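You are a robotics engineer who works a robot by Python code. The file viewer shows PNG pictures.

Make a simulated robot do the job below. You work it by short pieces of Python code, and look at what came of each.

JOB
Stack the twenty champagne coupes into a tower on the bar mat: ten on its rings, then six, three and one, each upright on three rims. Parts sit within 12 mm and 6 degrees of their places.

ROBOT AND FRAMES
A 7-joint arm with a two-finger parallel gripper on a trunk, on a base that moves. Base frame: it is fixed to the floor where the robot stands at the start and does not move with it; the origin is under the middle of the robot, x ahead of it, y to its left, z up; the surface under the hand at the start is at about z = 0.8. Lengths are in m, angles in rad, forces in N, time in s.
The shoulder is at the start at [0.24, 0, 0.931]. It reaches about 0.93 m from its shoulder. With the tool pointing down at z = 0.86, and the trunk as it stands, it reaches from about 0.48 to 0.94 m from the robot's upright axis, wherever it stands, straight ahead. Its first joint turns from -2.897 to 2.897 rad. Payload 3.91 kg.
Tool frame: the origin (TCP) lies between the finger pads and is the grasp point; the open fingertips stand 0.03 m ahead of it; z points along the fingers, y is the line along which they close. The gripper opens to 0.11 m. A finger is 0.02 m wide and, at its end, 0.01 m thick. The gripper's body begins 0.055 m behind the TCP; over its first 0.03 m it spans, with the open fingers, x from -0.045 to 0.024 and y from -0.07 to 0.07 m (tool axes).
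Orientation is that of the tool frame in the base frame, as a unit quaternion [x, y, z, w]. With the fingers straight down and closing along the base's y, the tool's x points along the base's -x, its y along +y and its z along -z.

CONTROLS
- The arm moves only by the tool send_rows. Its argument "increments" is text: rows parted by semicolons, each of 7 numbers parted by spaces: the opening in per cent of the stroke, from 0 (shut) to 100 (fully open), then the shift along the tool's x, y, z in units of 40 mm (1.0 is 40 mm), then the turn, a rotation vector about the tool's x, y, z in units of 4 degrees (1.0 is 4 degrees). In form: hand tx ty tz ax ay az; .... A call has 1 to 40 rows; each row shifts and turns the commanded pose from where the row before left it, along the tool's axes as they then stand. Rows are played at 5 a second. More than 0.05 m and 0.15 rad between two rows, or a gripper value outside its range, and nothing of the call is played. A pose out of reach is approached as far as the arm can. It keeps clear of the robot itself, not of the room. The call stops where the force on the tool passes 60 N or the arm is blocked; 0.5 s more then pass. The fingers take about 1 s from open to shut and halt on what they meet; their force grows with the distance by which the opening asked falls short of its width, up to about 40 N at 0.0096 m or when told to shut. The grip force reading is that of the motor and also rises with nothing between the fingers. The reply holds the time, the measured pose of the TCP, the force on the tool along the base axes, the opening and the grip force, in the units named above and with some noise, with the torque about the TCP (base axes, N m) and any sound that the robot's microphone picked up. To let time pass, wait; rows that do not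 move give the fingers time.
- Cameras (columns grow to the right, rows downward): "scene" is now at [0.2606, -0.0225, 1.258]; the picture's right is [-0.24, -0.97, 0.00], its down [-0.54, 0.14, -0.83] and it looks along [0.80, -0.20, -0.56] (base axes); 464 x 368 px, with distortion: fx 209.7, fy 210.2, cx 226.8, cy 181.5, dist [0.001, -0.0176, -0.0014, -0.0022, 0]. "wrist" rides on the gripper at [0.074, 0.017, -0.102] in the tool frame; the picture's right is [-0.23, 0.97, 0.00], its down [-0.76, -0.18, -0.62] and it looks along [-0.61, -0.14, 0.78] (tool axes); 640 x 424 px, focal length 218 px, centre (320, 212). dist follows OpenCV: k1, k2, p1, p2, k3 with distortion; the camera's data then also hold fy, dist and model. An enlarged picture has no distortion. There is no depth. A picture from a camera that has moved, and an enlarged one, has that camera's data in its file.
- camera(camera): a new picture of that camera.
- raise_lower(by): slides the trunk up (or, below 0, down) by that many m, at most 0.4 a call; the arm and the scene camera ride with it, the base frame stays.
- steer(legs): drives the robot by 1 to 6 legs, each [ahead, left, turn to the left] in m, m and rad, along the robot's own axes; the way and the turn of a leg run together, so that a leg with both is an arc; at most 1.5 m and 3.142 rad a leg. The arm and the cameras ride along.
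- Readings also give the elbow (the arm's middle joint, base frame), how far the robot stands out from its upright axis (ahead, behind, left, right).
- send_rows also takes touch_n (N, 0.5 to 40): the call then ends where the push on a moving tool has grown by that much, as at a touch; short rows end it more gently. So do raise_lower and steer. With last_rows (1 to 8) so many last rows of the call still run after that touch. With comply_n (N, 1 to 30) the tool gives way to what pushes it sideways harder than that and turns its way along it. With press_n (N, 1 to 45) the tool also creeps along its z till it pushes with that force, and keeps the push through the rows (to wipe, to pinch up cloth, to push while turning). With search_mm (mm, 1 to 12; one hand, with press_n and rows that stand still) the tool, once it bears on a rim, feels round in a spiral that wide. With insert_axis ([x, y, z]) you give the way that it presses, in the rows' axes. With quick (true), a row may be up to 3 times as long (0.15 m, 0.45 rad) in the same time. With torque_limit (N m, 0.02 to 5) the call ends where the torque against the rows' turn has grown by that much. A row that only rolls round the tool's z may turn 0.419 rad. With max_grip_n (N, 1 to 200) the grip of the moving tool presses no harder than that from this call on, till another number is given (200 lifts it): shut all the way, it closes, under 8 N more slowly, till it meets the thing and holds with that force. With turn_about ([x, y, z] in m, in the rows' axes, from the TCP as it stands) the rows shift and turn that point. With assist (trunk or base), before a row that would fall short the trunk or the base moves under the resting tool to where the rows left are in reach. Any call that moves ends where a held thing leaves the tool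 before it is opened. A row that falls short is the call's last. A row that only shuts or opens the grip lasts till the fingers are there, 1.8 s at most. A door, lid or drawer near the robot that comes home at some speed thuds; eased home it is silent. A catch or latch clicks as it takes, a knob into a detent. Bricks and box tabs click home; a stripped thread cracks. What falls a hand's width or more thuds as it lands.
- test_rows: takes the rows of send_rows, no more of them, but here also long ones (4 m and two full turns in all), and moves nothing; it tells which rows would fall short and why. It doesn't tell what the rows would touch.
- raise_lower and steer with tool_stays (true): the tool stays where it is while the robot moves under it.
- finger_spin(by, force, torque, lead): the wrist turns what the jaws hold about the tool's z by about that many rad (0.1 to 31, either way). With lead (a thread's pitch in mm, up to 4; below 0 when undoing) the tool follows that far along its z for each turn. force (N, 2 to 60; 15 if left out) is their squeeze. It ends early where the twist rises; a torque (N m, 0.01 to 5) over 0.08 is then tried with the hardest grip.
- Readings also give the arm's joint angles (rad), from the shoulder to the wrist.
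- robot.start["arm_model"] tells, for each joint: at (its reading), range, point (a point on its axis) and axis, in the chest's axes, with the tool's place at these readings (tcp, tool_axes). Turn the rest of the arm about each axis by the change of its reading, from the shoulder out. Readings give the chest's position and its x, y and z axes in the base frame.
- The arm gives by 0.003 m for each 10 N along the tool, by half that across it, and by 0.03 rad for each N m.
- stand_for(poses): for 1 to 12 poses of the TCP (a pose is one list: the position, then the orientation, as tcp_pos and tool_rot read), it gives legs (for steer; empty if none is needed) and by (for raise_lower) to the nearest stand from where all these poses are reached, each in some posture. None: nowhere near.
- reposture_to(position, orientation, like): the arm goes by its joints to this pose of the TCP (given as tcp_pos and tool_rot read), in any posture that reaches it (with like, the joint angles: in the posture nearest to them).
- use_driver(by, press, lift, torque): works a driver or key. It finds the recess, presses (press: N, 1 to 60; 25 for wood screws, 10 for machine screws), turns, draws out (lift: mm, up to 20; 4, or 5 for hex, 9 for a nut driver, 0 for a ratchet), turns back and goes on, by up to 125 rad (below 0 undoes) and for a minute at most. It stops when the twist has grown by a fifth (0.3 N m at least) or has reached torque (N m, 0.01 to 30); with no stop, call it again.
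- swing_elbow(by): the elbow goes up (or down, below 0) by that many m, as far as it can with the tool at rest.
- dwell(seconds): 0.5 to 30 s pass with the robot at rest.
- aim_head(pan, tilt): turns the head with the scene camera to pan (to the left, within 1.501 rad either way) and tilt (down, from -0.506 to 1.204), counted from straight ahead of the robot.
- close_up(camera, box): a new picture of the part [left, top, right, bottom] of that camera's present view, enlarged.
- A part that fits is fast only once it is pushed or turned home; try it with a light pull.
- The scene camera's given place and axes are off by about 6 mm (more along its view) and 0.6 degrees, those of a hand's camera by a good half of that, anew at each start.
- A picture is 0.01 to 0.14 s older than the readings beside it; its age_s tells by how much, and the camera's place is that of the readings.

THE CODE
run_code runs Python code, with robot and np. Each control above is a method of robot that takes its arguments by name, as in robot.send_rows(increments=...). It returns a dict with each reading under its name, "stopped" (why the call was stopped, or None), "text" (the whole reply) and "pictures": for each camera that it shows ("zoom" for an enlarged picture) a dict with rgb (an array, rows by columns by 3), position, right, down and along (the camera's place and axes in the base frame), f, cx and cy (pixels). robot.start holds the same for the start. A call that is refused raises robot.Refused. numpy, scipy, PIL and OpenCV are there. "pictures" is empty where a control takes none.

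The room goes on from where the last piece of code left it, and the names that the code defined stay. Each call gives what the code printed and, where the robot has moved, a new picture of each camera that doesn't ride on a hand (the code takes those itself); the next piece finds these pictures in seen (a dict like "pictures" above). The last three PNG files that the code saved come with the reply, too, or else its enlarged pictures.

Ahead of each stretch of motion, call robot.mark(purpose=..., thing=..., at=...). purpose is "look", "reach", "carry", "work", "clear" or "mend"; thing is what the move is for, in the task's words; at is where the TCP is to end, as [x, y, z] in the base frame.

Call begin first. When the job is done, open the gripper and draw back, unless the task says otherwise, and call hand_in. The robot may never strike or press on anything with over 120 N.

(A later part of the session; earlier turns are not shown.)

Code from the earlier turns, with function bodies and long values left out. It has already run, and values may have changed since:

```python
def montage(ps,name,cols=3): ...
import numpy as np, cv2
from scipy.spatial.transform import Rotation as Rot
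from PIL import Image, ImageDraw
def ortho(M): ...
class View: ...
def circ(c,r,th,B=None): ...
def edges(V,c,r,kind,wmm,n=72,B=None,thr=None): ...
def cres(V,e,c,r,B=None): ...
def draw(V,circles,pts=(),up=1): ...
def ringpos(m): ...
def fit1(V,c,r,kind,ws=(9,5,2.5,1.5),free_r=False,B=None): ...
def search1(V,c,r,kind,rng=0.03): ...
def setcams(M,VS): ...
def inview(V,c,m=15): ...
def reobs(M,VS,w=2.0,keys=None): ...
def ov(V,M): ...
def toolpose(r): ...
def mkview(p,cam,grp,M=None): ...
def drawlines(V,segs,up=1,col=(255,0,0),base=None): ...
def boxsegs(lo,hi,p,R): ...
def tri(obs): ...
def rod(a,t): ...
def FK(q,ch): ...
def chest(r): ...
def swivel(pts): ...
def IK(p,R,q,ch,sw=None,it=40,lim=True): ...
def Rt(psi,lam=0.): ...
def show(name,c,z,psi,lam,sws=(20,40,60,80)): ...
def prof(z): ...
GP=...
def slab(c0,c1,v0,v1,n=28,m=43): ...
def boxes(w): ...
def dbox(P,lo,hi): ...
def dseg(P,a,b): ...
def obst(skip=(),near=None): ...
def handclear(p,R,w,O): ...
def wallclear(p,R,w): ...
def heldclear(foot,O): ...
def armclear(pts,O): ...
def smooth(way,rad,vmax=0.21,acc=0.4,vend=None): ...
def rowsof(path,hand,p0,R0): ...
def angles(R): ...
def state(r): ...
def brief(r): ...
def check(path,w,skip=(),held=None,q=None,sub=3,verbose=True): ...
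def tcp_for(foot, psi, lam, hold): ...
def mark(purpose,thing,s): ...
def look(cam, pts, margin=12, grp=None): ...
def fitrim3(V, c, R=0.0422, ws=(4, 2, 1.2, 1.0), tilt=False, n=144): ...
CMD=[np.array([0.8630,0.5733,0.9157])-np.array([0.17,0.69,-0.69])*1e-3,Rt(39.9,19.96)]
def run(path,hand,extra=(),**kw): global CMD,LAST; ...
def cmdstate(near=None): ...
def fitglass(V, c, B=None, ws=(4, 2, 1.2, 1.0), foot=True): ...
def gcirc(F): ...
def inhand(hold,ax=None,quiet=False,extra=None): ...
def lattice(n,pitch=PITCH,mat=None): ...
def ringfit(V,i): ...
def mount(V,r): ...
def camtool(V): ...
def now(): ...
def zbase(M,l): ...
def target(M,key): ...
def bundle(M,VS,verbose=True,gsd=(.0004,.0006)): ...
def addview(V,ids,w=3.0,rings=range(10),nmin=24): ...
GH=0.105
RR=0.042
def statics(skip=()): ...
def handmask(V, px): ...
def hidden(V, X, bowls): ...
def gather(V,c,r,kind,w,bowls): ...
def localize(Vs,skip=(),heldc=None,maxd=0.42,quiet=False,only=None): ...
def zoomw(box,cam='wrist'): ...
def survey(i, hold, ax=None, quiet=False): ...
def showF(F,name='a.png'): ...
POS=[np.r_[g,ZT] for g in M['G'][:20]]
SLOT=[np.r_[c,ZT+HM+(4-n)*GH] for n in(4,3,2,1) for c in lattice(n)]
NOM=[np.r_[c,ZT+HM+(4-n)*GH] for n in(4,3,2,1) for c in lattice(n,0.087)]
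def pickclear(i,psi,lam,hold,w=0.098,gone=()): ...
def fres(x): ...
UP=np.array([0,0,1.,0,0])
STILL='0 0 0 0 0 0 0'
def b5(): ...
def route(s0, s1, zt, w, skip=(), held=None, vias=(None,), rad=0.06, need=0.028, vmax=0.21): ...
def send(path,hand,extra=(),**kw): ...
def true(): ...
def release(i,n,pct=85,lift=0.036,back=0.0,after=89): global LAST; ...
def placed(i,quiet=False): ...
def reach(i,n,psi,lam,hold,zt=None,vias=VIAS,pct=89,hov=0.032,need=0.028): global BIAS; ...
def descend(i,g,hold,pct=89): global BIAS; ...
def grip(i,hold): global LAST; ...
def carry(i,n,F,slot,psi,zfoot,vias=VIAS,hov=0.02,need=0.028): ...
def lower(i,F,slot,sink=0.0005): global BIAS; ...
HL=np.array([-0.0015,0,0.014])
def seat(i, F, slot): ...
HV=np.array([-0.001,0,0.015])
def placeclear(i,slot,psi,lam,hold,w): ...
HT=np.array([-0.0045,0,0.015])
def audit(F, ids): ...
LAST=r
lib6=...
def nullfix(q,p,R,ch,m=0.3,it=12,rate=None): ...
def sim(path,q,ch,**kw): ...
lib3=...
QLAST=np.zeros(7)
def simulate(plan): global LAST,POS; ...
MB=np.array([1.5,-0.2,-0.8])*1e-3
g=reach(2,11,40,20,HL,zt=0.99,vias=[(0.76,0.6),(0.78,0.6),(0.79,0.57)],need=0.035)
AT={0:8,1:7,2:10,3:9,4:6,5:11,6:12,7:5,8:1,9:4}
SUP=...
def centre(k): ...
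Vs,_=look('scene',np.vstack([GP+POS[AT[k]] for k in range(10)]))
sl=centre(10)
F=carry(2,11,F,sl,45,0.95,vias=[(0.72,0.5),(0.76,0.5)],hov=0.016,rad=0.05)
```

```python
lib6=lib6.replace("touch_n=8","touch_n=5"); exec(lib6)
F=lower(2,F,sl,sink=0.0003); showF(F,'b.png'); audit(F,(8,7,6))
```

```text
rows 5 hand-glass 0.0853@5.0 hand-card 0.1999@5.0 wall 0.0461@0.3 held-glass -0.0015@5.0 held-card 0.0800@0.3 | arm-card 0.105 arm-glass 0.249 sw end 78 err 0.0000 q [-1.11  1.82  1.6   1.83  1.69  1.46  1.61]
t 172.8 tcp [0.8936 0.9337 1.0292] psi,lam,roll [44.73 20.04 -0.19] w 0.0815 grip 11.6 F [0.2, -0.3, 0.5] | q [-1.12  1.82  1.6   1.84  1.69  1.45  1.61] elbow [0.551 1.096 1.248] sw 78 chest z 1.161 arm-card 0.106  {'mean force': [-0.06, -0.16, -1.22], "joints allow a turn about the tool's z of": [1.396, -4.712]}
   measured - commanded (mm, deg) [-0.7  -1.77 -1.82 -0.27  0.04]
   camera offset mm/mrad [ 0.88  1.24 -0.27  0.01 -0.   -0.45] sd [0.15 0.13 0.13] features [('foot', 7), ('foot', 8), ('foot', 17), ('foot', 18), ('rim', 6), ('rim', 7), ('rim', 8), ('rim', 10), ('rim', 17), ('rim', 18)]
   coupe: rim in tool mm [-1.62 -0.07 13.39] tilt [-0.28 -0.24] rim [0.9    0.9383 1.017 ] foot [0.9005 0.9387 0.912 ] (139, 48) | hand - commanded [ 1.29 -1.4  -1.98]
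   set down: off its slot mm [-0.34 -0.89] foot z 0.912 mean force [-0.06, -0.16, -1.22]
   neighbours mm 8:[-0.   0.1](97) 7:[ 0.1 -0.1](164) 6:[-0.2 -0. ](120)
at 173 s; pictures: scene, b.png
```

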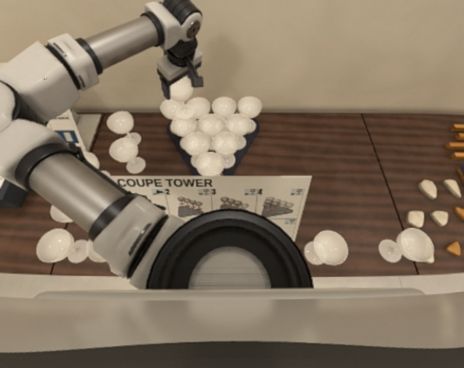

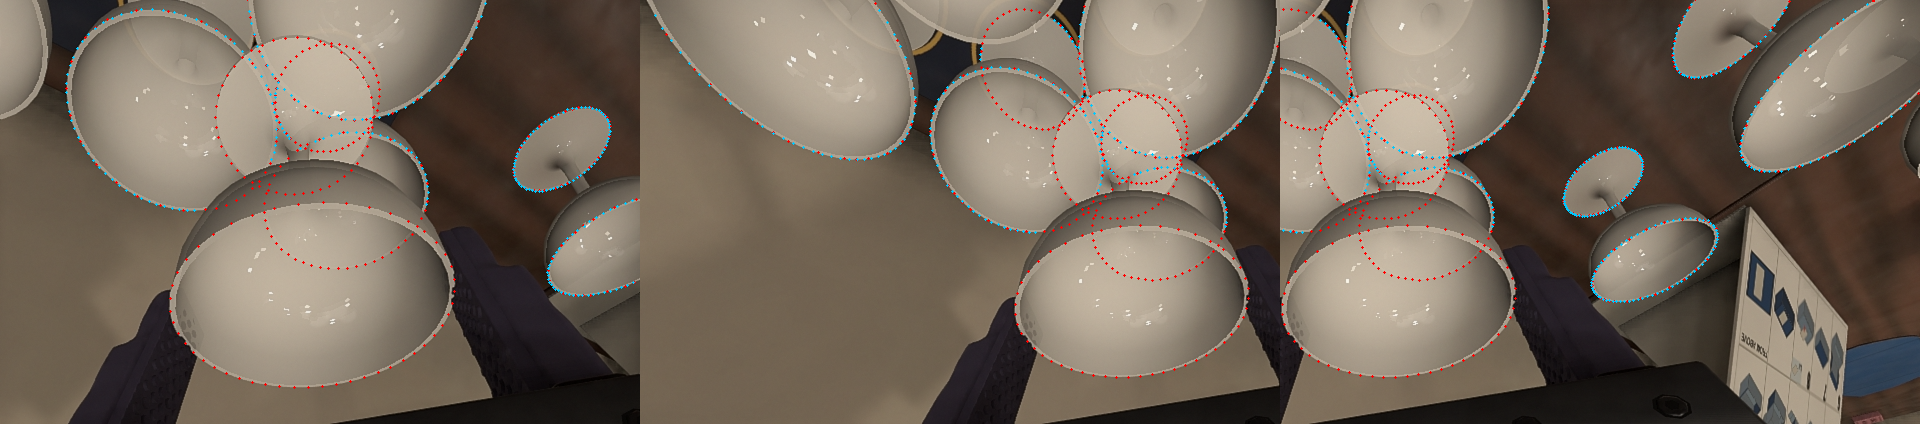

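```python
BIAS=F['tcp']-CMD[0]
release(2,11); F=placed(2); audit(F,(8,7,6)); showF(F); AT[10]=2; BIAS=MB.copy()
```

```text
rows 4 hand-glass 0.0870@0.3 hand-card 0.2000@0.3 wall 0.0440@0.3 held-glass 1.0000@0.3 held-card 1.0000@0.3 | arm-card 0.107 arm-glass 0.254 sw end 78 err 0.0000 q [-1.11  1.86  1.55  1.81  1.63  1.5   1.64]
t 174.7 tcp [0.8927 0.934  1.064 ] psi,lam,roll [44.73 20.04 -0.19] w 0.0936 grip 0.0 F [0.9, 0.0, -0.5] | q [-1.12  1.84  1.54  1.82  1.65  1.5   1.64] elbow [0.546 1.09  1.258] sw 79 chest z 1.162 arm-card 0.115  {"joints allow a turn about the tool's z of": [1.222, -4.712]}
   measured - commanded (mm, deg) [-1.55 -1.49 -3.02 -0.27  0.04]
   camera offset mm/mrad [ 0.56  1.28 -0.62  0.18  0.17  0.46] sd [0.19 0.17 0.16] features [('foot', 7), ('rim', 6), ('rim', 7), ('rim', 8), ('rim', 10), ('rim', 17), ('rim', 18)]
   coupe: rim in tool mm [10.39 -0.53 46.67] tilt [-0.31 -0.02] rim [0.9    0.9386 1.0169] foot [0.9005 0.9386 0.9119] (144, 35) | hand - commanded [ 0.65 -0.74 -2.75]
   moved on release mm [-0.3  -0.07 -0.12] tilt 0.31
   neighbours mm 8:[0.  0.2](56) 7:[ 0.1 -0.1](119) 6:[-0.3 -0. ](109)
at 175 s; pictures: scene, a.png
```

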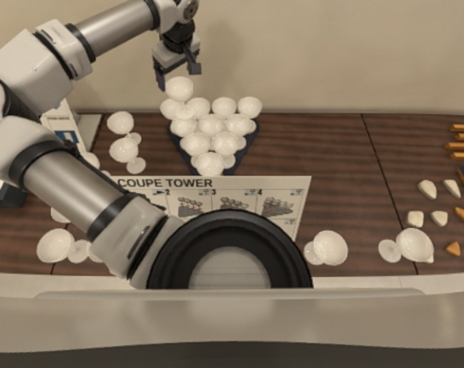

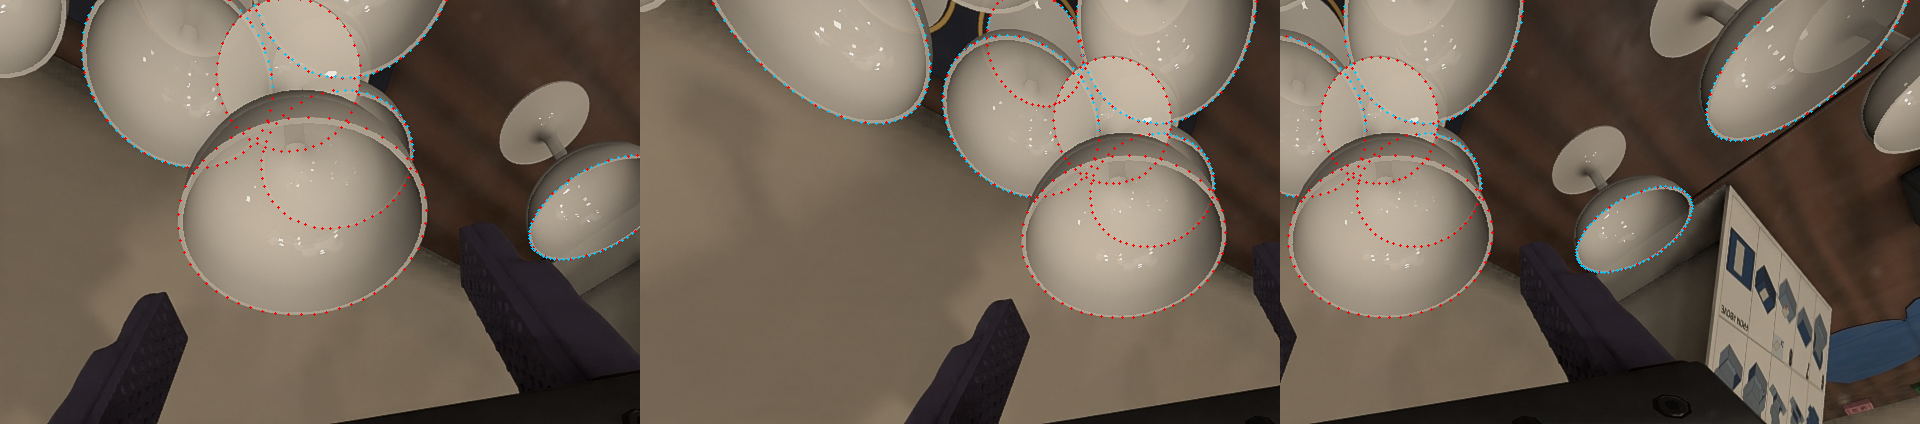

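```python
POS[2][:2]=F['c'][:2]
g=reach(3,12,40,20,HL,zt=1.075,vias=[None,(0.72,0.56),(0.75,0.54)],need=0.04)
F=descend(3,g,HL)
F=grip(3,HL); BIAS=MB.copy()
sl=centre(11)+[0,-0.0005,0]
F=carry(3,12,F,sl,48,0.95,vias=[(0.68,0.48),(0.72,0.48)],hov=0.02,rad=0.05,need=0.05); showF(F)
```

```text
rows 25 hand-glass 0.0149@25.0 hand-card 0.0762@12.7 wall 0.0429@0.3 held-glass 1.0000@0.3 held-card 1.0000@0.3 | arm-card 0.083 arm-glass 0.180 sw end 71 err 0.0000 q [0.71 1.79 1.83 1.67 1.41 1.64 0.11]
   via (0.72, 0.56)
t 180.0 tcp [0.4448 0.3071 0.9493] psi,lam,roll [39.96 20.31 -0.15] w 0.0976 grip 0.0 F [-0.5, 0.4, 0.2] | q [0.72 1.81 1.85 1.67 1.39 1.63 0.11] elbow [0.602 0.54  1.237] sw 69 chest z 1.161 arm-card 0.087  {"joints allow a turn about the tool's z of": [2.793, -3.142]}
   measured - commanded (mm, deg) [-1.44 -1.08 -1.14 -0.04  0.31]
   camera offset mm/mrad [ 1.83  0.18 -0.28 -0.23 -0.28 -0.5 ] sd [0.31 0.53 0.37] features [('foot', 0), ('rim', 0)]
   coupe: rim in tool mm [ 9.18  0.08 43.65] tilt [0.03 0.01] rim [0.4528 0.3124 0.9048] foot [0.4528 0.3123 0.7998] (141, 77) | hand - commanded [ 1.52  0.06 -1.5 ]
   coupe - estimate mm [ 0.28  0.39 -0.18]
rows 4 hand-glass 0.0067@3.0 hand-card 0.2563@4.0 wall 0.4929@3.0 held-glass 1.0000@0.3 held-card 1.0000@0.3 | arm-card 0.076 arm-glass 0.148 sw end 69 err 0.0000 q [0.72 1.77 1.89 1.67 1.43 1.59 0.11]
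t 181.2 tcp [0.4458 0.307  0.9174] psi,lam,roll [39.95 20.18 -0.27] w 0.0976 grip 0.0 F [0.1, 0.3, 0.4] | q [0.74 1.77 1.89 1.66 1.43 1.59 0.1 ] elbow [0.602 0.533 1.22 ] sw 69 chest z 1.161 arm-card 0.076  {"joints allow a turn about the tool's z of": [2.793, -3.142]}
   measured - commanded (mm, deg) [-0.56 -1.41 -1.53 -0.05  0.18]
   coupe: rim in tool mm [-1.18  0.01 13.8 ] tilt [-0.01  0.07] rim [0.4522 0.3118 0.9063] foot [0.4523 0.3117 0.8013] (142, 72) | hand - commanded [ 1.38 -0.39 -0.08]
   grip: width 0.0817 force 9.8 [0.0, 0.12, 0.01] None
   coupe: rim in tool mm [-1.29  0.02 13.81] tilt [-0.    0.09] rim [0.4521 0.3114 0.9053] foot [0.4521 0.3112 0.8003] (135, 72) | hand - commanded [ 1.13 -0.85 -1.1 ]
rows 24 hand-glass 0.0130@24.0 hand-card 0.1012@12.7 wall 0.0445@24.0 held-glass 0.0089@24.0 held-card 0.0800@0.3 | arm-card 0.079 arm-glass 0.185 sw end 81 err 0.0000 q [-0.93  1.8   1.54  1.83  1.68  1.6   1.4 ]
   via (0.68, 0.48)
   margin at speed 0.0064
t 188.3 tcp [0.8953 0.8444 1.0495] psi,lam,roll [47.77 19.81 -0.13] w 0.0817 grip 9.7 F [0.2, -0.6, -1.6] | q [-0.93  1.83  1.56  1.84  1.66  1.57  1.39] elbow [0.601 1.056 1.258] sw 78 chest z 1.162 arm-card 0.098  {'mean force': [-0.03, -0.24, -1.24], "joints allow a turn about the tool's z of": [1.571, -4.538]}
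   measured - commanded (mm, deg) [-0.44 -0.74 -0.83 -0.23 -0.19]
   camera offset mm/mrad [ 1.79  0.94 -1.74  0.59  0.29 -0.28] sd [0.15 0.14 0.13] features [('foot', 6), ('foot', 7), ('foot', 10), ('rim', 2), ('rim', 6), ('rim', 7), ('rim', 8), ('rim', 9), ('rim', 10), ('rim', 11), ('rim', 18)]
   coupe: rim in tool mm [-1.53 -0.1  14.39] tilt [0.14 0.17] rim [0.9024 0.8492 1.0358] foot [0.9021 0.8489 0.9308] (125, 44) | hand - commanded [ 2.31 -0.51 -1.49]
at 188 s; pictures: scene, a.png
```

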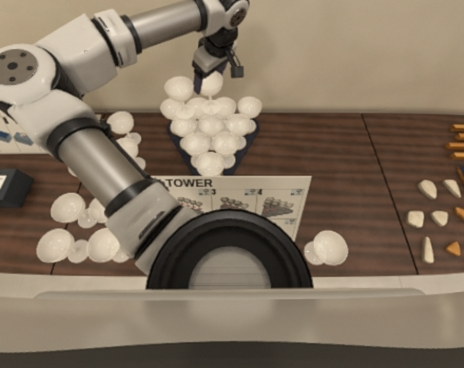

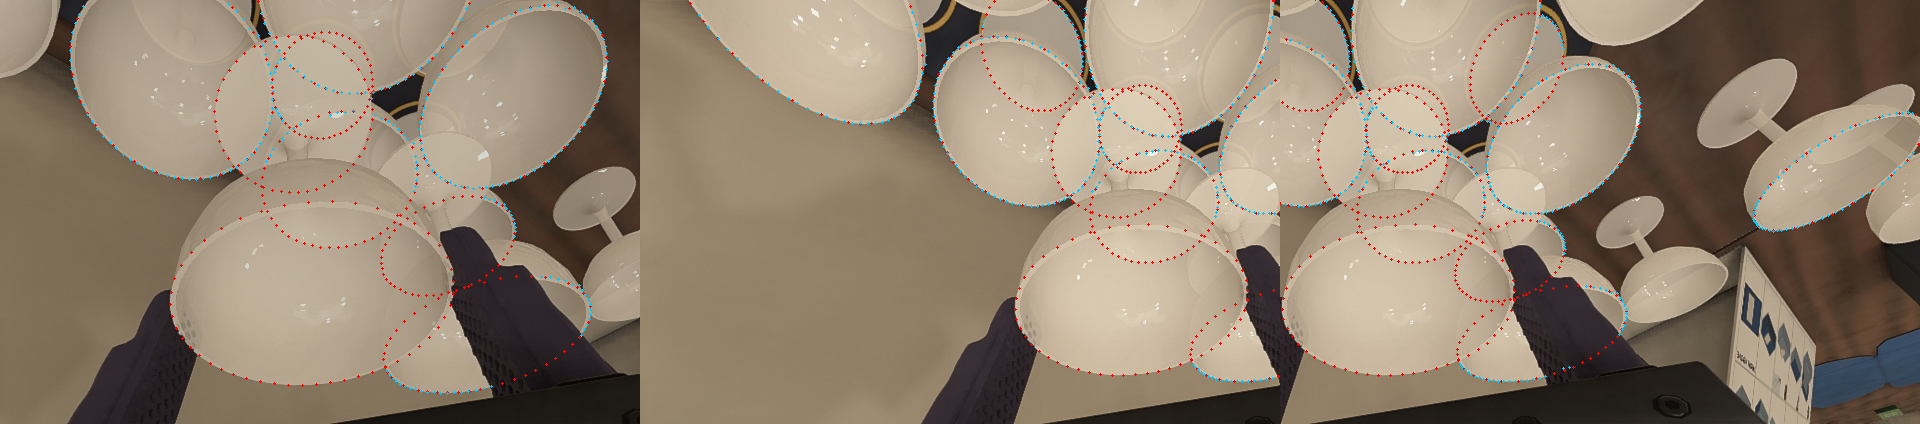

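```python
def finish(i,n,k,F,sl,pct=85,back=0.0,nb=(),lift=0.036):
    global BIAS
    F=lower(i,F,sl,sink=0.0004); BIAS=F['tcp']-CMD[0]
    gap=F['foot'][2]-sl[2]; fz=LAST['mean force'][2]
    if fz<-0.6 and gap>0.0005:
        s0=true(); send(np.array([s0,s0-UP*(gap+0.0003)]),0,extra=[STILL]*2,touch_n=5); F=survey(i,F['hold'],F['ax'],quiet=True); BIAS=F['tcp']-CMD[0]; POS[i][:2]=F['foot'][:2]
    assert abs(F['foot'][2]-sl[2])<0.001 and np.linalg.norm((POS[i]-sl)[:2])<0.003
    c=handclear(F['tcp'],Rt(*true()[3:]),pct*0.0011,obst((i,))); print('   finger clearance when opened %.4f'%c); assert c>0.002
    release(i,n,pct=pct,back=back,lift=lift); F=placed(i); POS[i][:2]=F['c'][:2]; AT[k]=i; audit(F,nb); BIAS=MB.copy()
    return F
F=finish(3,12,11,F,sl,nb=(2,7,10,11)); showF(F)
```

```text
rows 6 hand-glass 0.0103@1.7 hand-card 0.2050@6.0 wall 0.0442@0.3 held-glass -0.0014@6.0 held-card 0.0800@0.3 | arm-card 0.093 arm-glass 0.170 sw end 78 err 0.0000 q [-0.93  1.81  1.6   1.84  1.69  1.55  1.38]
t 190.1 tcp [0.8952 0.8439 1.0298] psi,lam,roll [47.77 19.81 -0.13] w 0.0817 grip 9.2 F [-0.5, 0.1, -0.8] | q [-0.93  1.81  1.6   1.85  1.69  1.54  1.37] elbow [0.604 1.056 1.249] sw 78 chest z 1.162 arm-card 0.093  {'mean force': [0.22, 0.41, -0.45], "joints allow a turn about the tool's z of": [1.571, -4.538]}
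   measured - commanded (mm, deg) [ 0.03 -1.53 -1.29 -0.23 -0.19]
   camera offset mm/mrad [ 0.83 -0.11 -1.94 -0.26 -0.2  -0.4 ] sd [0.14 0.12 0.12] features [('foot', 6), ('foot', 7), ('foot', 8), ('foot', 10), ('rim', 2), ('rim', 6), ('rim', 7), ('rim', 8), ('rim', 9), ('rim', 10), ('rim', 11), ('rim', 18)]
   coupe: rim in tool mm [-1.52 -0.07 14.34] tilt [-0.01 -0.01] rim [0.902  0.8484 1.017 ] foot [0.902  0.8484 0.912 ] (138, 45) | hand - commanded [ 2.45 -1.54 -1.13]
   set down: off its slot mm [ 0.82 -0.9 ] foot z 0.912 mean force [0.22, 0.41, -0.45]
   finger clearance when opened 0.0116
rows 4 hand-glass 0.0105@1.7 hand-card 0.2060@0.3 wall 0.0406@0.3 held-glass 1.0000@0.3 held-card 1.0000@0.3 | arm-card 0.094 arm-glass 0.174 sw end 78 err 0.0000 q [-0.93  1.86  1.54  1.82  1.63  1.59  1.41]
t 191.9 tcp [0.8951 0.8442 1.0656] psi,lam,roll [47.77 19.81 -0.13] w 0.0928 grip 0.0 F [0.6, -0.6, -0.5] | q [-0.94  1.86  1.54  1.83  1.63  1.58  1.4 ] elbow [0.6   1.055 1.267] sw 78 chest z 1.162 arm-card 0.104  {"joints allow a turn about the tool's z of": [1.571, -4.363]}
   measured - commanded (mm, deg) [-0.04 -1.17 -1.49 -0.23 -0.19]
   camera offset mm/mrad [ 0.47  1.    0.18 -0.96 -0.72  0.4 ] sd [0.16 0.14 0.13] features [('foot', 6), ('foot', 10), ('rim', 2), ('rim', 6), ('rim', 7), ('rim', 8), ('rim', 9), ('rim', 10), ('rim', 11), ('rim', 18)]
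   coupe: rim in tool mm [11.25 -0.88 47.76] tilt [-0.17 -0.15] rim [0.9018 0.8482 1.0167] foot [0.9021 0.8484 0.9117] (136, 37) | hand - commanded [ 2.1  -0.74 -1.64]
   moved on release mm [-0.04 -0.12 -0.29] tilt 0.23
   neighbours mm 2:[ 0.  -0.1](142) 7:[ 0.1 -0.1](34) 10:[0.1 0. ](127) 11:[-0.2 -0.1](108)
at 192 s; pictures: scene, a.png
```

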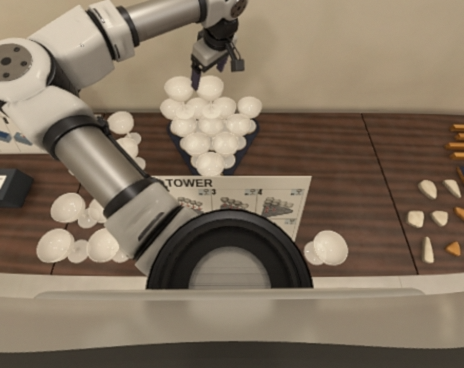

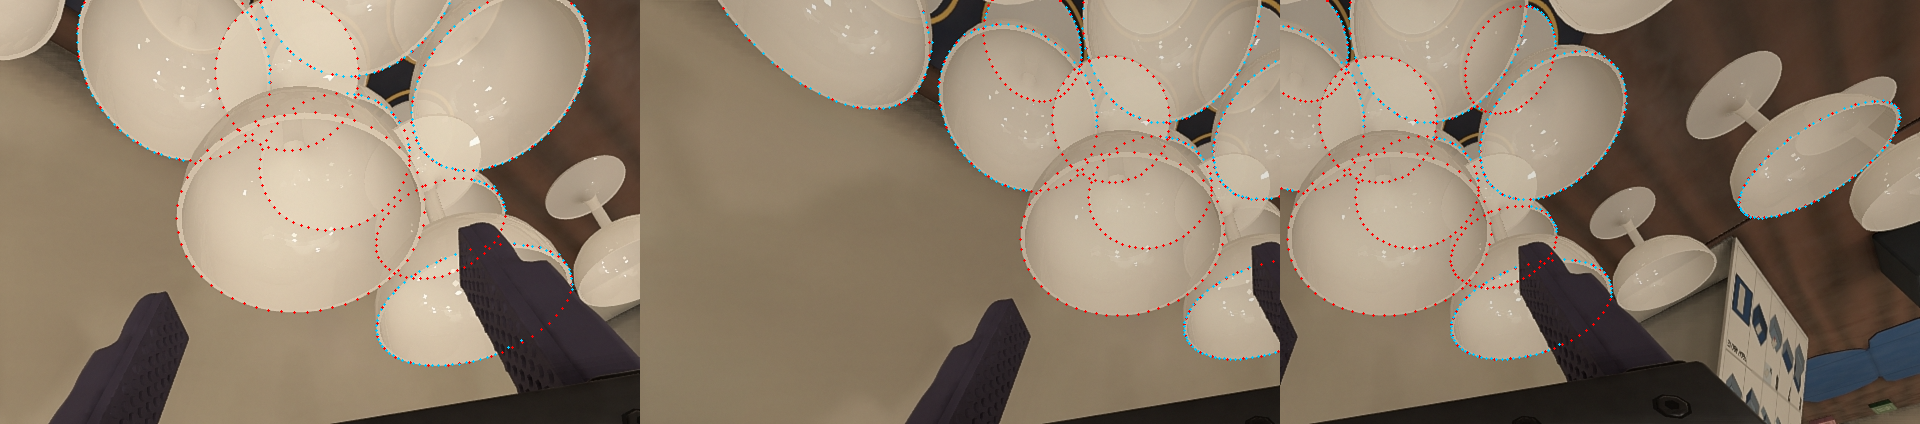

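```python
g=reach(0,13,52,20,HL,zt=1.075,vias=[(0.68,0.5),(0.7,0.48)],need=0.04)
F=descend(0,g,HL)
F=grip(0,HL); BIAS=MB.copy(); showF(F)
```

```text
rows 21 hand-glass 0.0149@21.0 hand-card 0.0512@12.3 wall 0.0407@0.3 held-glass 1.0000@0.3 held-card 1.0000@0.3 | arm-card 0.071 arm-glass 0.180 sw end 75 err 0.0000 q [ 0.26  1.79  1.72  2.42  1.39  1.63 -0.4 ]
   via (0.68, 0.5)
t 196.5 tcp [0.4443 0.5314 0.9477] psi,lam,roll [51.94 19.95 -0.29] w 0.0978 grip 0.0 F [-0.8, -0.3, -0.6] | q [ 0.27  1.82  1.74  2.41  1.39  1.6  -0.41] elbow [0.691 0.667 1.242] sw 73 chest z 1.162 arm-card 0.075  {"joints allow a turn about the tool's z of": [3.316, -2.618]}
   measured - commanded (mm, deg) [-0.98 -2.07 -2.74 -0.06 -0.05]
   camera offset mm/mrad [0. 0. 0. 0. 0. 0.] sd [0.8 0.8 0.8] features []
   coupe: rim in tool mm [ 7.72  1.44 42.51] tilt [0.13 0.09] rim [0.4495 0.5376 0.9064] foot [0.4493 0.5374 0.8014] (141, 86) | hand - commanded [ 0.85 -2.27 -1.39]
   coupe - estimate mm [-1.17 -0.63  1.44]
rows 4 hand-glass 0.0063@3.3 hand-card 0.0618@4.0 wall 0.4886@0.3 held-glass 1.0000@0.3 held-card 1.0000@0.3 | arm-card 0.056 arm-glass 0.150 sw end 74 err 0.0000 q [ 0.29  1.78  1.82  2.41  1.47  1.57 -0.42]
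t 197.8 tcp [0.4441 0.5318 0.9189] psi,lam,roll [51.94 19.95 -0.29] w 0.0978 grip 0.0 F [-0.4, -0.5, -0.2] | q [ 0.3   1.78  1.82  2.4   1.47  1.57 -0.43] elbow [0.69  0.656 1.23 ] sw 74 chest z 1.162 arm-card 0.056  {"joints allow a turn about the tool's z of": [3.316, -2.618]}
   measured - commanded (mm, deg) [-0.33 -2.35 -1.6  -0.06 -0.05]
   coupe: rim in tool mm [-2.23  0.53 14.98] tilt [0.12 0.04] rim [0.4513 0.5389 0.9061] foot [0.4511 0.5388 0.8011] (142, 70) | hand - commanded [ 2.78 -1.23 -1.07]
   grip: width 0.0825 force 10.3 [0.0, 0.2, 0.02] None
   coupe: rim in tool mm [-2.3   0.01 14.97] tilt [0.14 0.06] rim [0.4516 0.5388 0.9061] foot [0.4513 0.5387 0.8011] (140, 70) | hand - commanded [ 2.62 -1.07 -1.08]
at 199 s; pictures: scene, a.png
```

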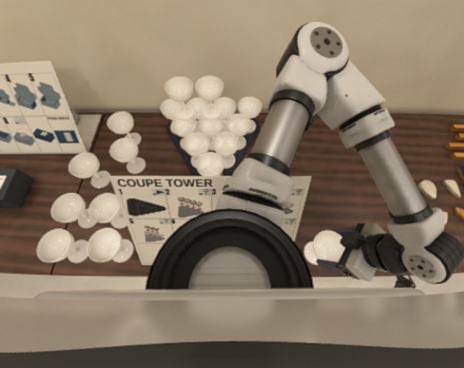

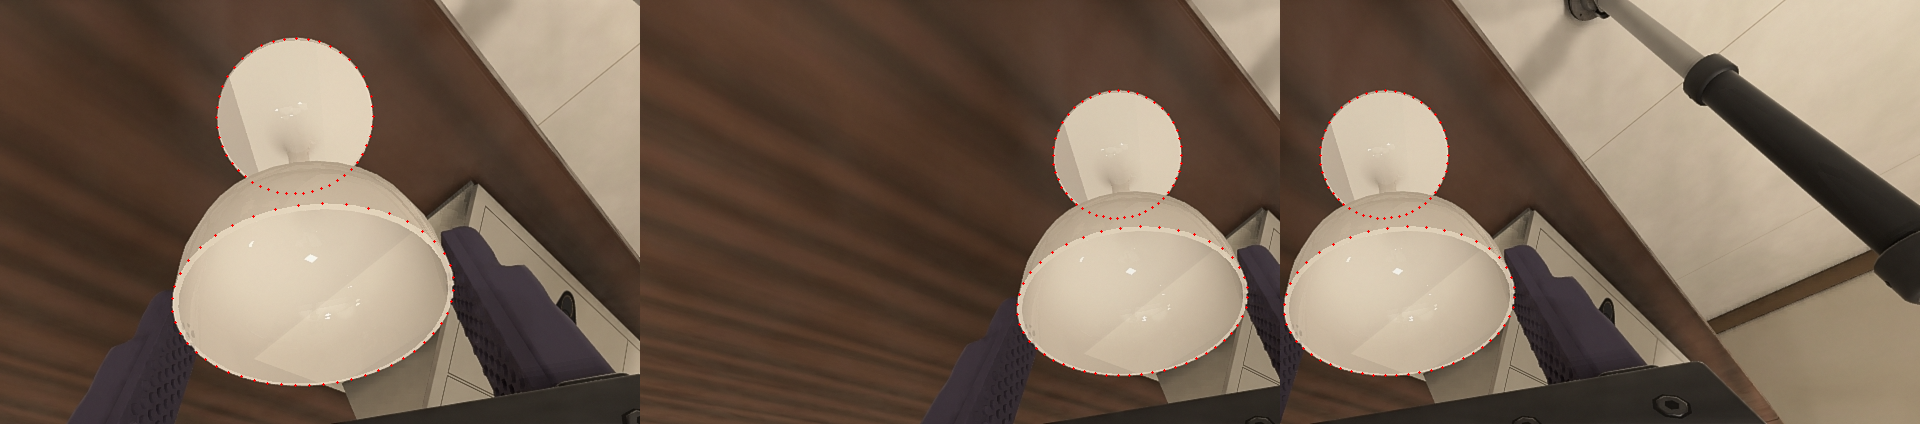

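```python
sl=centre(12)+[0,-0.0008,0]
F=carry(0,13,F,sl,48,0.95,vias=[(0.70,0.49),(0.72,0.47)],hov=0.02,rad=0.05,need=0.04)
F=finish(0,13,12,F,sl,nb=(3,10,9,12)); showF(F)
```

```text
rows 21 hand-glass 0.0148@21.0 hand-card 0.0602@8.0 wall 0.0444@21.0 held-glass 0.0088@21.0 held-card 0.0422@0.3 | arm-card 0.061 arm-glass 0.183 sw end 79 err 0.0000 q [-0.73  1.83  1.56  1.8   1.65  1.64  1.24]
   via (0.7, 0.49)
   margin at speed 0.0065
t 204.3 tcp [0.8948 0.7519 1.0496] psi,lam,roll [47.99 20.16 -0.18] w 0.0824 grip 9.9 F [0.7, 0.4, -1.3] | q [-0.73  1.83  1.57  1.81  1.65  1.62  1.23] elbow [0.645 1.002 1.256] sw 78 chest z 1.162 arm-card 0.089  {'mean force': [-0.2, -0.14, -1.4], "joints allow a turn about the tool's z of": [1.745, -4.189]}
   measured - commanded (mm, deg) [-1.03 -1.88 -1.48 -0.01  0.16]
   camera offset mm/mrad [ 0.16  0.39 -0.49  0.63  0.85  0.53] sd [0.16 0.14 0.13] features [('foot', 5), ('foot', 9), ('foot', 11), ('rim', 2), ('rim', 3), ('rim', 5), ('rim', 6), ('rim', 7), ('rim', 8), ('rim', 9), ('rim', 10), ('rim', 11), ('rim', 12)]
   coupe: rim in tool mm [-2.48 -0.11 15.51] tilt [-0.18 -0.28] rim [0.9028 0.7582 1.0352] foot [0.9031 0.7587 0.9302] (123, 53) | hand - commanded [ 1.75 -1.2  -2.13]
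rows 6 hand-glass 0.0129@1.7 hand-card 0.2049@6.0 wall 0.0444@0.3 held-glass -0.0016@6.0 held-card 0.0800@0.3 | arm-card 0.083 arm-glass 0.167 sw end 78 err 0.0000 q [-0.72  1.81  1.6   1.81  1.67  1.61  1.21]
t 206.1 tcp [0.8946 0.7505 1.0306] psi,lam,roll [47.99 20.16 -0.18] w 0.0824 grip 10.1 F [0.0, 1.3, 0.3] | q [-0.72  1.81  1.6   1.82  1.67  1.6   1.21] elbow [0.647 1.002 1.248] sw 78 chest z 1.162 arm-card 0.084  {'mean force': [0.38, 0.51, -0.04], "joints allow a turn about the tool's z of": [1.745, -4.189]}
   measured - commanded (mm, deg) [-0.58 -3.03 -1.88 -0.01  0.16]
   camera offset mm/mrad [ 1.3   0.68 -0.63  0.29 -0.58  0.14] sd [0.14 0.12 0.11] features [('foot', 5), ('foot', 7), ('foot', 9), ('foot', 10), ('foot', 11), ('rim', 3), ('rim', 5), ('rim', 6), ('rim', 7), ('rim', 8), ('rim', 9), ('rim', 10), ('rim', 11), ('rim', 12)]
   coupe: rim in tool mm [-2.46 -0.06 15.44] tilt [-0.09 -0.14] rim [0.9019 0.7577 1.0169] foot [0.9021 0.758  0.9119] (140, 45) | hand - commanded [ 1.58 -1.37 -1.93]
   set down: off its slot mm [-0.18 -0.96] foot z 0.9119 mean force [0.38, 0.51, -0.04]
   finger clearance when opened 0.0143
rows 4 hand-glass 0.0132@1.7 hand-card 0.2052@0.3 wall 0.0415@0.3 held-glass 1.0000@0.3 held-card 1.0000@0.3 | arm-card 0.085 arm-glass 0.171 sw end 78 err 0.0000 q [-0.72  1.85  1.55  1.79  1.62  1.65  1.24]
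t 207.9 tcp [0.8958 0.7518 1.0662] psi,lam,roll [48.11 20.05 -0.2 ] w 0.0933 grip 0.1 F [-0.2, 0.9, 0.9] | q [-0.73  1.84  1.54  1.8   1.63  1.66  1.24] elbow [0.648 1.    1.257] sw 79 chest z 1.163 arm-card 0.093  {"joints allow a turn about the tool's z of": [1.745, -4.189]}
   measured - commanded (mm, deg) [ 0.63 -1.68 -2.28  0.11  0.05]
   camera offset mm/mrad [ 0.3   0.78 -0.95  0.37  0.03 -0.57] sd [0.16 0.14 0.13] features [('foot', 5), ('foot', 9), ('foot', 11), ('rim', 2), ('rim', 3), ('rim', 5), ('rim', 6), ('rim', 7), ('rim', 8), ('rim', 9), ('rim', 10), ('rim', 11), ('rim', 12)]
   coupe: rim in tool mm [10.54  0.54 48.63] tilt [-0.12 -0.15] rim [0.9019 0.7579 1.0168] foot [0.9021 0.7582 0.9118] (137, 33) | hand - commanded [ 2.53 -0.85 -2.42]
   moved on release mm [-0.07  0.04 -0.22] tilt 0.20
   neighbours mm 3:[-0.1  0.1](141) 10:[ 0.2 -0.2](35) 9:[0.1 0. ](132) 12:[-0.1 -0.1](111)
at 208 s; pictures: scene, a.png
```

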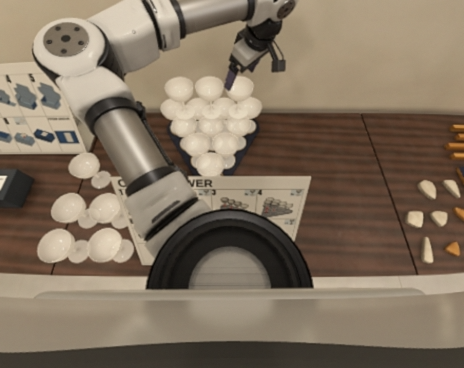

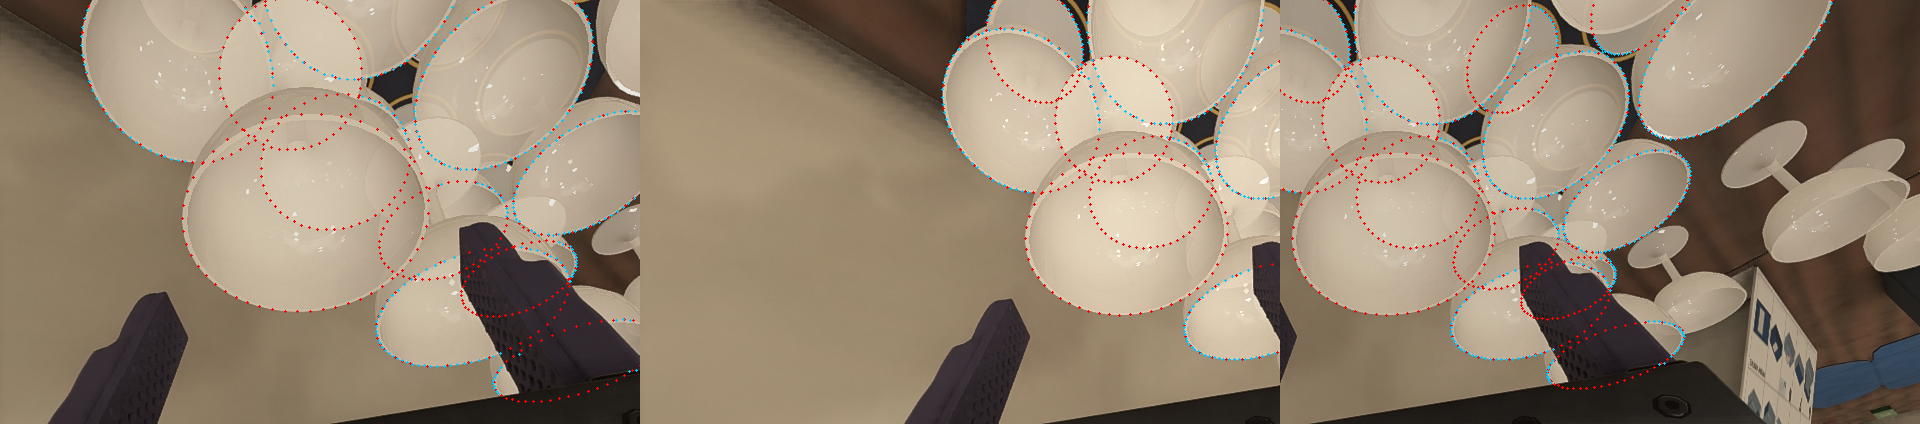

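```python
simulate([(17,13,35,10,0,HV,1.075,None,0.95,(0.80,1.05)),(18,14,50,30,0,HT,1.075,None,0.95,[(0.72,1.0),(0.72,0.80)]),(19,15,60,10,0,HV,1.075,None,0.95,(0.72,1.05))])
def testway(way,hand=89):
    p,R=CMD[0].copy(),CMD[1].copy(); out=[]
    for s in way:
        Rn=Rt(s[3],s[4]); t=R.T@(s[:3]-p)/0.04; a=Rot.from_matrix(R.T@Rn).as_rotvec()/np.radians(4)
        out.append('%d '%hand+' '.join('%.4f'%x for x in np.r_[t,a])); p=s[:3].copy(); R=Rn
    return robot.test_rows(increments=';'.join(out))['text']
for i,psi in((16,45),(15,45),(13,45),(14,45),(14,90),(13,90)):
  for lam in (0,20):
    g=tcp_for(POS[i],psi,lam,HV)
    print(i,psi,lam,testway([np.array([0.75,1.12,1.08,40,lam]),g+UP*0.16,g]))
```

```text
coupe 17 -> slot 13 pick clear [50. 83. 57.]
rows 17 hand-glass 0.0070@15.7 hand-card 0.0826@17.0 wall 0.0400@0.3 held-glass 1.0000@0.3 held-card 1.0000@0.3 | arm-card 0.049 arm-glass 0.150 sw end 90 err 0.0000 q [-1.25  1.52  1.61  1.26  1.61  1.52  2.52]
   via None
rows 15 hand-glass 0.0185@13.7 hand-card 0.0872@0.3 wall 0.0612@0.3 held-glass 0.0000@15.0 held-card 0.0800@0.3 | arm-card 0.052 arm-glass 0.154 sw end 88 err 0.0000 q [-1.17  1.69  1.47  1.9   1.42  1.63  2.22]
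   via (0.8, 1.05)
coupe 18 -> slot 14 pick clear [ 28.  75. 169.]
rows 15 hand-glass 0.0070@14.3 hand-card 0.0747@15.0 wall 0.1208@0.3 held-glass 1.0000@0.3 held-card 1.0000@0.3 | arm-card 0.055 arm-glass 0.159 sw end 89 err 0.0000 q [-1.58  1.54  1.64  1.78  1.62  1.51  2.07]
   via None
rows 18 hand-glass 0.0038@17.3 hand-card 0.0751@0.3 wall 0.1120@17.3 held-glass 0.0000@18.0 held-card 0.0800@0.3 | arm-card 0.059 arm-glass 0.160 sw end 83 err 0.0000 q [-1.    1.76  1.51  1.94  1.37  1.56  1.67]
   via [(0.72, 1.0), (0.72, 0.8)]
coupe 19 -> slot 15 pick clear [ 38. 116. 221.]
rows 19 hand-glass 0.0070@18.3 hand-card 0.1162@19.0 wall 0.1091@0.3 held-glass 1.0000@0.3 held-card 1.0000@0.3 | arm-card 0.104 arm-glass 0.162 sw end 89 err 0.0000 q [-1.71  1.54  1.63  1.59  1.61  1.51  2.21]
   via None
rows 19 hand-glass 0.0183@17.3 hand-card 0.0830@19.0 wall 0.1975@18.0 held-glass 0.0000@19.0 held-card 0.0800@0.3 | arm-card 0.101 arm-glass 0.165 sw end 85 err 0.0000 q [-1.24  1.73  1.44  2.19  1.36  1.58  2.01]
   via (0.72, 1.05)
16 45 0 would fall short: row 3 (row 3: the arm would meet the robot's body; short by 0.089 m and 0.0 rad; another posture of the arm reaches the last pose; with assist the robot looks for a place from which the rows are in reach)
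16 45 20 would fall short: row 2, 3 (row 2: the arm would meet the robot's body; short by 0.058 m and 0.017 rad; another posture of the arm reaches the last pose; with assist the robot looks for a place from which the rows are in reach)
15 45 0 every row is in reach
15 45 20 would fall short: row 2, 3 (row 2: the arm would meet the robot's body; short by 0.09 m and 0.035 rad; another posture of the arm reaches the last pose; with assist the robot looks for a place from which the rows are in reach)
13 45 0 would fall short: row 2, 3 (row 2: the arm would meet the robot's body; short by 0.109 m and 0.017 rad; another posture of the arm reaches the last pose; with assist the robot looks for a place from which the rows are in reach)
13 45 20 would fall short: row 2, 3 (row 2: the arm would meet the robot's body; short by 0.177 m and 0.052 rad; the last pose is in reach with the trunk moved by -0.05 m; with assist the robot looks for a place from which the rows are in reach)
14 45 0 would fall short: row 2, 3 (row 2: the arm would meet the robot's body; short by 0.108 m and 0.035 rad; another posture of the arm reaches the last pose; with assist the robot looks for a place from which the rows are in reach)
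14 45 20 would fall short: row 2, 3 (row 2: the arm would meet the robot's body; short by 0.158 m and 0.052 rad; the last pose is in reach with the trunk moved by -0.15 m; with assist the robot looks for a place from which the rows are in reach)
14 90 0 would fall short: row 2, 3 (row 2: the arm would meet the robot's body; short by 0.105 m and 0.332 rad; another posture of the arm reaches the last pose; with assist the robot looks for a place from which the rows are in reach)
14 90 20 would fall short: row 2, 3 (row 2: the arm would meet the robot's body; short by 0.129 m and 0.401 rad; the last pose is in reach with the trunk moved by -0.15 m; with assist the robot looks for a place from which the rows are in reach)
13 90 0 would fall short: row 2, 3 (row 2: the arm would meet the robot's body; short by 0.11 m and 0.297 rad; another posture of the arm reaches the last pose; with assist the robot looks for a place from which the rows are in reach)
13 90 20 would fall short: row 2, 3 (row 2: the arm would meet the robot's body; short by 0.152 m and 0.419 rad; another posture of the arm reaches the last pose; with assist the robot looks for a place from which the rows are in reach)
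at 208 s; pictures: scene
```

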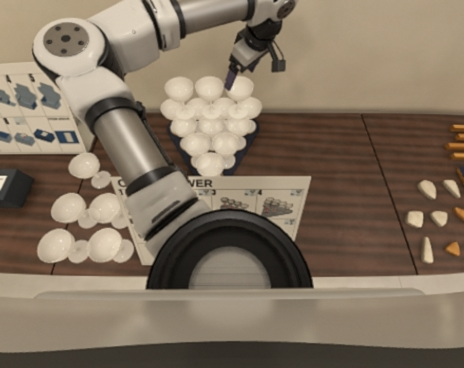

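```python
MB=np.array([2.3,-0.8,-1.5])*1e-3; BIAS=MB.copy()
lib6=lib6.replace("    tr=robot.test_rows(increments=';'.join(rowsof(path-b5(),pct,*CMD)))","    vl=np.linalg.norm(np.diff(path[:,:2],axis=0),axis=1)/0.2; mg=res[:,1]-0.08*np.repeat(vl,3); print('   margin at speed %.4f'%mg.min()); assert mg.min()>0.004\n    tr=robot.test_rows(increments=';'.join(rowsof(path-b5(),pct,*CMD)))"); exec(lib6)
g=reach(17,14,35,0,HV,zt=1.085,vias=[None])
F=descend(17,g,HV)
F=grip(17,HV); BIAS=MB.copy()
sl=centre(13)+[-0.0005,0,0]; print([np.linalg.norm((sl-POS[AT[k]])[:2]) for k in (10,11)])
F=carry(17,14,F,sl,8,0.95,vias=[(0.80,1.04)],hov=0.02,rad=0.05); showF(F)
```

```text
rows 17 hand-glass 0.0184@17.0 hand-card 0.0889@17.0 wall 0.0392@0.3 held-glass 1.0000@0.3 held-card 1.0000@0.3 | arm-card 0.060 arm-glass 0.168 sw end 90 err 0.0000 q [-1.25  1.56  1.57  1.26  1.58  1.57  2.52]
   via None
   margin at speed 0.0184
t 211.7 tcp [0.8694 1.1583 0.9509] psi,lam,roll [34.9   0.12 -0.1 ] w 0.0976 grip 0.0 F [0.6, 0.2, 0.1] | q [-1.26  1.56  1.58  1.28  1.58  1.56  2.51] elbow [0.512 1.13  1.158] sw 90 chest z 1.163 arm-card 0.061  {"joints allow a turn about the tool's z of": [0.349, -5.585]}
   measured - commanded (mm, deg) [ 2.04 -0.77 -2.6  -0.1   0.12]
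   camera offset mm/mrad [-0.08 -0.2   0.32  0.23 -0.01 -0.07] sd [0.31 0.3  0.36] features [('foot', 6), ('foot', 7), ('foot', 8), ('rim', 8)]
   coupe: rim in tool mm [-1.16  2.   46.16] tilt [-0.04 -0.04] rim [0.871  1.1595 0.9047] foot [0.8711 1.1596 0.7997] (144, 86) | hand - commanded [ 3.71 -1.79 -2.61]
   coupe - estimate mm [ 0.58  0.72 -0.26]
rows 4 hand-glass 0.0066@3.0 hand-card 0.0818@4.0 wall 0.0566@0.3 held-glass 1.0000@0.3 held-card 1.0000@0.3 | arm-card 0.048 arm-glass 0.150 sw end 90 err 0.0000 q [-1.25  1.52  1.61  1.25  1.61  1.52  2.53]
t 213.0 tcp [0.8681 1.1566 0.9178] psi,lam,roll [34.9   0.12 -0.1 ] w 0.0976 grip 0.0 F [-0.4, 0.4, 0.7] | q [-1.26  1.52  1.61  1.27  1.61  1.52  2.52] elbow [0.508 1.127 1.144] sw 90 chest z 1.163 arm-card 0.050  {"joints allow a turn about the tool's z of": [0.349, -5.585]}
   measured - commanded (mm, deg) [ 1.08 -3.7  -4.54 -0.1   0.12]
   coupe: rim in tool mm [-1.23  0.57 13.17] tilt [ 0.04 -0.  ] rim [0.8705 1.1598 0.9051] foot [0.8705 1.1598 0.8001] (144, 90) | hand - commanded [ 2.78 -1.64 -4.04]
   grip: width 0.0832 force 11.0 [0.26, 0.1, -0.08] None
   coupe: rim in tool mm [-1.31 -0.01 13.34] tilt [ 0.09 -0.1 ] rim [0.8707 1.1596 0.9051] foot [0.8705 1.1598 0.8001] (143, 86) | hand - commanded [ 2.57 -1.46 -3.87]
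[np.float64(0.08975695506618851), np.float64(0.09063573613125843)]
rows 15 hand-glass 0.0217@15.0 hand-card 0.0862@0.3 wall 0.0615@0.3 held-glass 0.0093@15.0 held-card 0.0800@0.3 | arm-card 0.052 arm-glass 0.156 sw end 88 err 0.0000 q [-1.17  1.71  1.43  1.89  1.39  1.66  2.26]
   via (0.8, 1.04)
   margin at speed 0.0002
Traceback (most recent call last):
  File "code70", line 7, in <module>
    F=carry(17,14,F,sl,8,0.95,vias=[(0.80,1.04)],hov=0.02,rad=0.05); showF(F)
AssertionError
at 215 s; pictures: scene, 538_zoom.png, 539_zoom.png, 540_zoom.png
```

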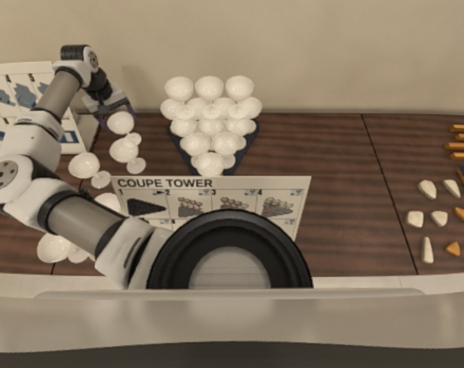

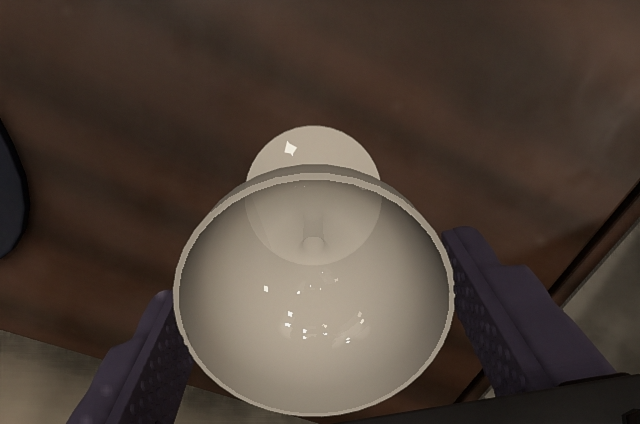

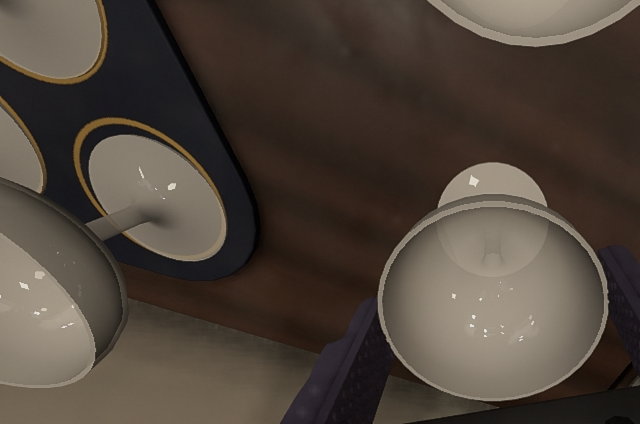

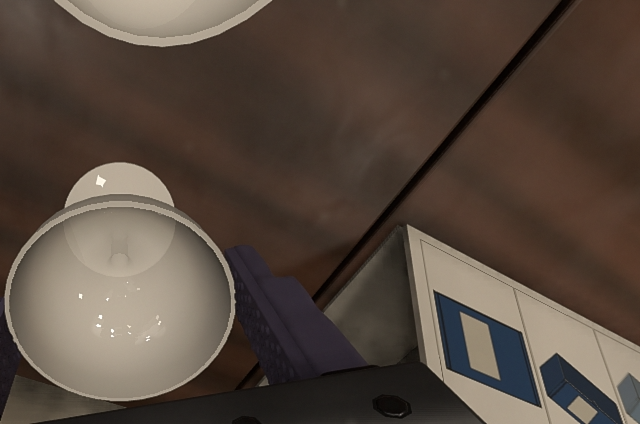

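```python
F=carry(17,14,F,sl,8,0.95,vias=[[(0.785,1.05),(0.775,0.92)]],hov=0.02,rad=0.04); showF(F,'a.png')
F=finish(17,14,13,F,sl,nb=(2,3,6,11,5)); showF(F,'b.png')
```

```text
rows 16 hand-glass 0.0217@16.0 hand-card 0.0862@0.3 wall 0.0615@0.3 held-glass 0.0093@16.0 held-card 0.0800@0.3 | arm-card 0.052 arm-glass 0.156 sw end 88 err 0.0000 q [-1.17  1.72  1.44  1.89  1.39  1.65  2.26]
   via [(0.785, 1.05), (0.775, 0.92)]
   margin at speed 0.0079
t 218.4 tcp [0.8207 0.8917 1.0487] psi,lam,roll [ 8.06 -0.11 -0.4 ] w 0.0831 grip 10.3 F [0.1, 0.3, -0.1] | q [-1.17  1.67  1.42  1.91  1.42  1.67  2.24] elbow [0.538 1.112 1.213] sw 90 chest z 1.170 arm-card 0.087  {'mean force': [-0.01, -0.08, -0.75], "joints allow a turn about the tool's z of": [0.698, -5.411]}
   measured - commanded (mm, deg) [ 1.5  -1.58 -3.14  0.06 -0.11]
   camera offset mm/mrad [ 0.24  1.01  0.46 -0.7  -0.1   1.63] sd [0.17 0.16 0.11] features [('foot', 1), ('foot', 4), ('foot', 6), ('foot', 18), ('rim', 0), ('rim', 1), ('rim', 2), ('rim', 5), ('rim', 6), ('rim', 9), ('rim', 11), ('rim', 12), ('rim', 18)]
   coupe: rim in tool mm [-1.43 -0.04 13.63] tilt [-0.2   0.11] rim [0.8232 0.8918 1.0359] foot [0.8236 0.8916 0.9309] (133, 42) | hand - commanded [ 2.54 -1.66 -2.35]
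rows 6 hand-glass 0.0214@0.3 hand-card 0.1487@6.0 wall 0.1230@0.3 held-glass -0.0016@6.0 held-card 0.0800@0.3 | arm-card 0.079 arm-glass 0.164 sw end 90 err 0.0000 q [-1.17  1.65  1.46  1.91  1.46  1.65  2.25]
t 220.8 tcp [0.8195 0.8917 1.0313] psi,lam,roll [ 8.28 -0.04 -0.25] w 0.0831 grip 11.0 F [-0.1, 0.6, -0.9] | q [-1.18  1.65  1.46  1.92  1.45  1.65  2.24] elbow [0.537 1.116 1.204] sw 90 chest z 1.170 arm-card 0.080  {'mean force': [-0.18, 0.29, -1.28], "joints allow a turn about the tool's z of": [0.698, -5.411]}
   measured - commanded (mm, deg) [ 0.87 -2.24 -1.26  0.28 -0.04]
   camera offset mm/mrad [ 0.55  0.81 -0.48 -0.22 -0.05 -0.09] sd [0.16 0.15 0.1 ] features [('foot', 1), ('foot', 6), ('foot', 9), ('foot', 11), ('foot', 18), ('rim', 1), ('rim', 2), ('rim', 3), ('rim', 5), ('rim', 6), ('rim', 9), ('rim', 11), ('rim', 12), ('rim', 18)]
   coupe: rim in tool mm [-1.44 -0.07 13.65] tilt [-0.21  0.1 ] rim [0.8229 0.8925 1.0168] foot [0.8233 0.8924 0.9118] (131, 39) | hand - commanded [ 2.87 -1.47 -2.12]
   set down: off its slot mm [ 0.46 -0.33] foot z 0.9118 mean force [-0.18, 0.29, -1.28]
   finger clearance when opened 0.0214
rows 4 hand-glass 0.0214@0.3 hand-card 0.1497@0.3 wall 0.1231@0.3 held-glass 1.0000@0.3 held-card 1.0000@0.3 | arm-card 0.081 arm-glass 0.168 sw end 90 err 0.0000 q [-1.16  1.7   1.4   1.89  1.4   1.69  2.25]
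t 222.4 tcp [0.8187 0.8929 1.0658] psi,lam,roll [ 7.8   0.07 -0.22] w 0.094 grip 0.0 F [0.2, 0.0, 0.3] | q [-1.18  1.7   1.4   1.9   1.39  1.69  2.25] elbow [0.535 1.114 1.222] sw 90 chest z 1.170 arm-card 0.094  {"joints allow a turn about the tool's z of": [0.698, -5.411]}
   measured - commanded (mm, deg) [ 0.09 -1.04 -2.76 -0.2   0.07]
   camera offset mm/mrad [ 0.98  1.03 -0.8  -1.88 -0.43  1.26] sd [0.16 0.16 0.09] features [('foot', 1), ('foot', 4), ('foot', 6), ('rim', 0), ('rim', 1), ('rim', 2), ('rim', 3), ('rim', 5), ('rim', 6), ('rim', 8), ('rim', 9), ('rim', 10), ('rim', 11), ('rim', 12), ('rim', 18)]
   coupe: rim in tool mm [-2.29 -0.66 49.87] tilt [-0.24 -0.01] rim [0.8229 0.8925 1.0165] foot [0.8233 0.8925 0.9115] (109, 41) | hand - commanded [ 1.77 -0.8  -2.2 ]
   moved on release mm [-0.18  0.14 -0.45] tilt 0.24
   neighbours mm 2:[ 0.2 -0.4](86) 3:[-0.1 -0.3](77) 6:[-0.1  0. ](121) 11:[-0.1  0. ](68) 5:[0.1 0. ](149)
at 222 s; pictures: scene, a.png, b.png
```

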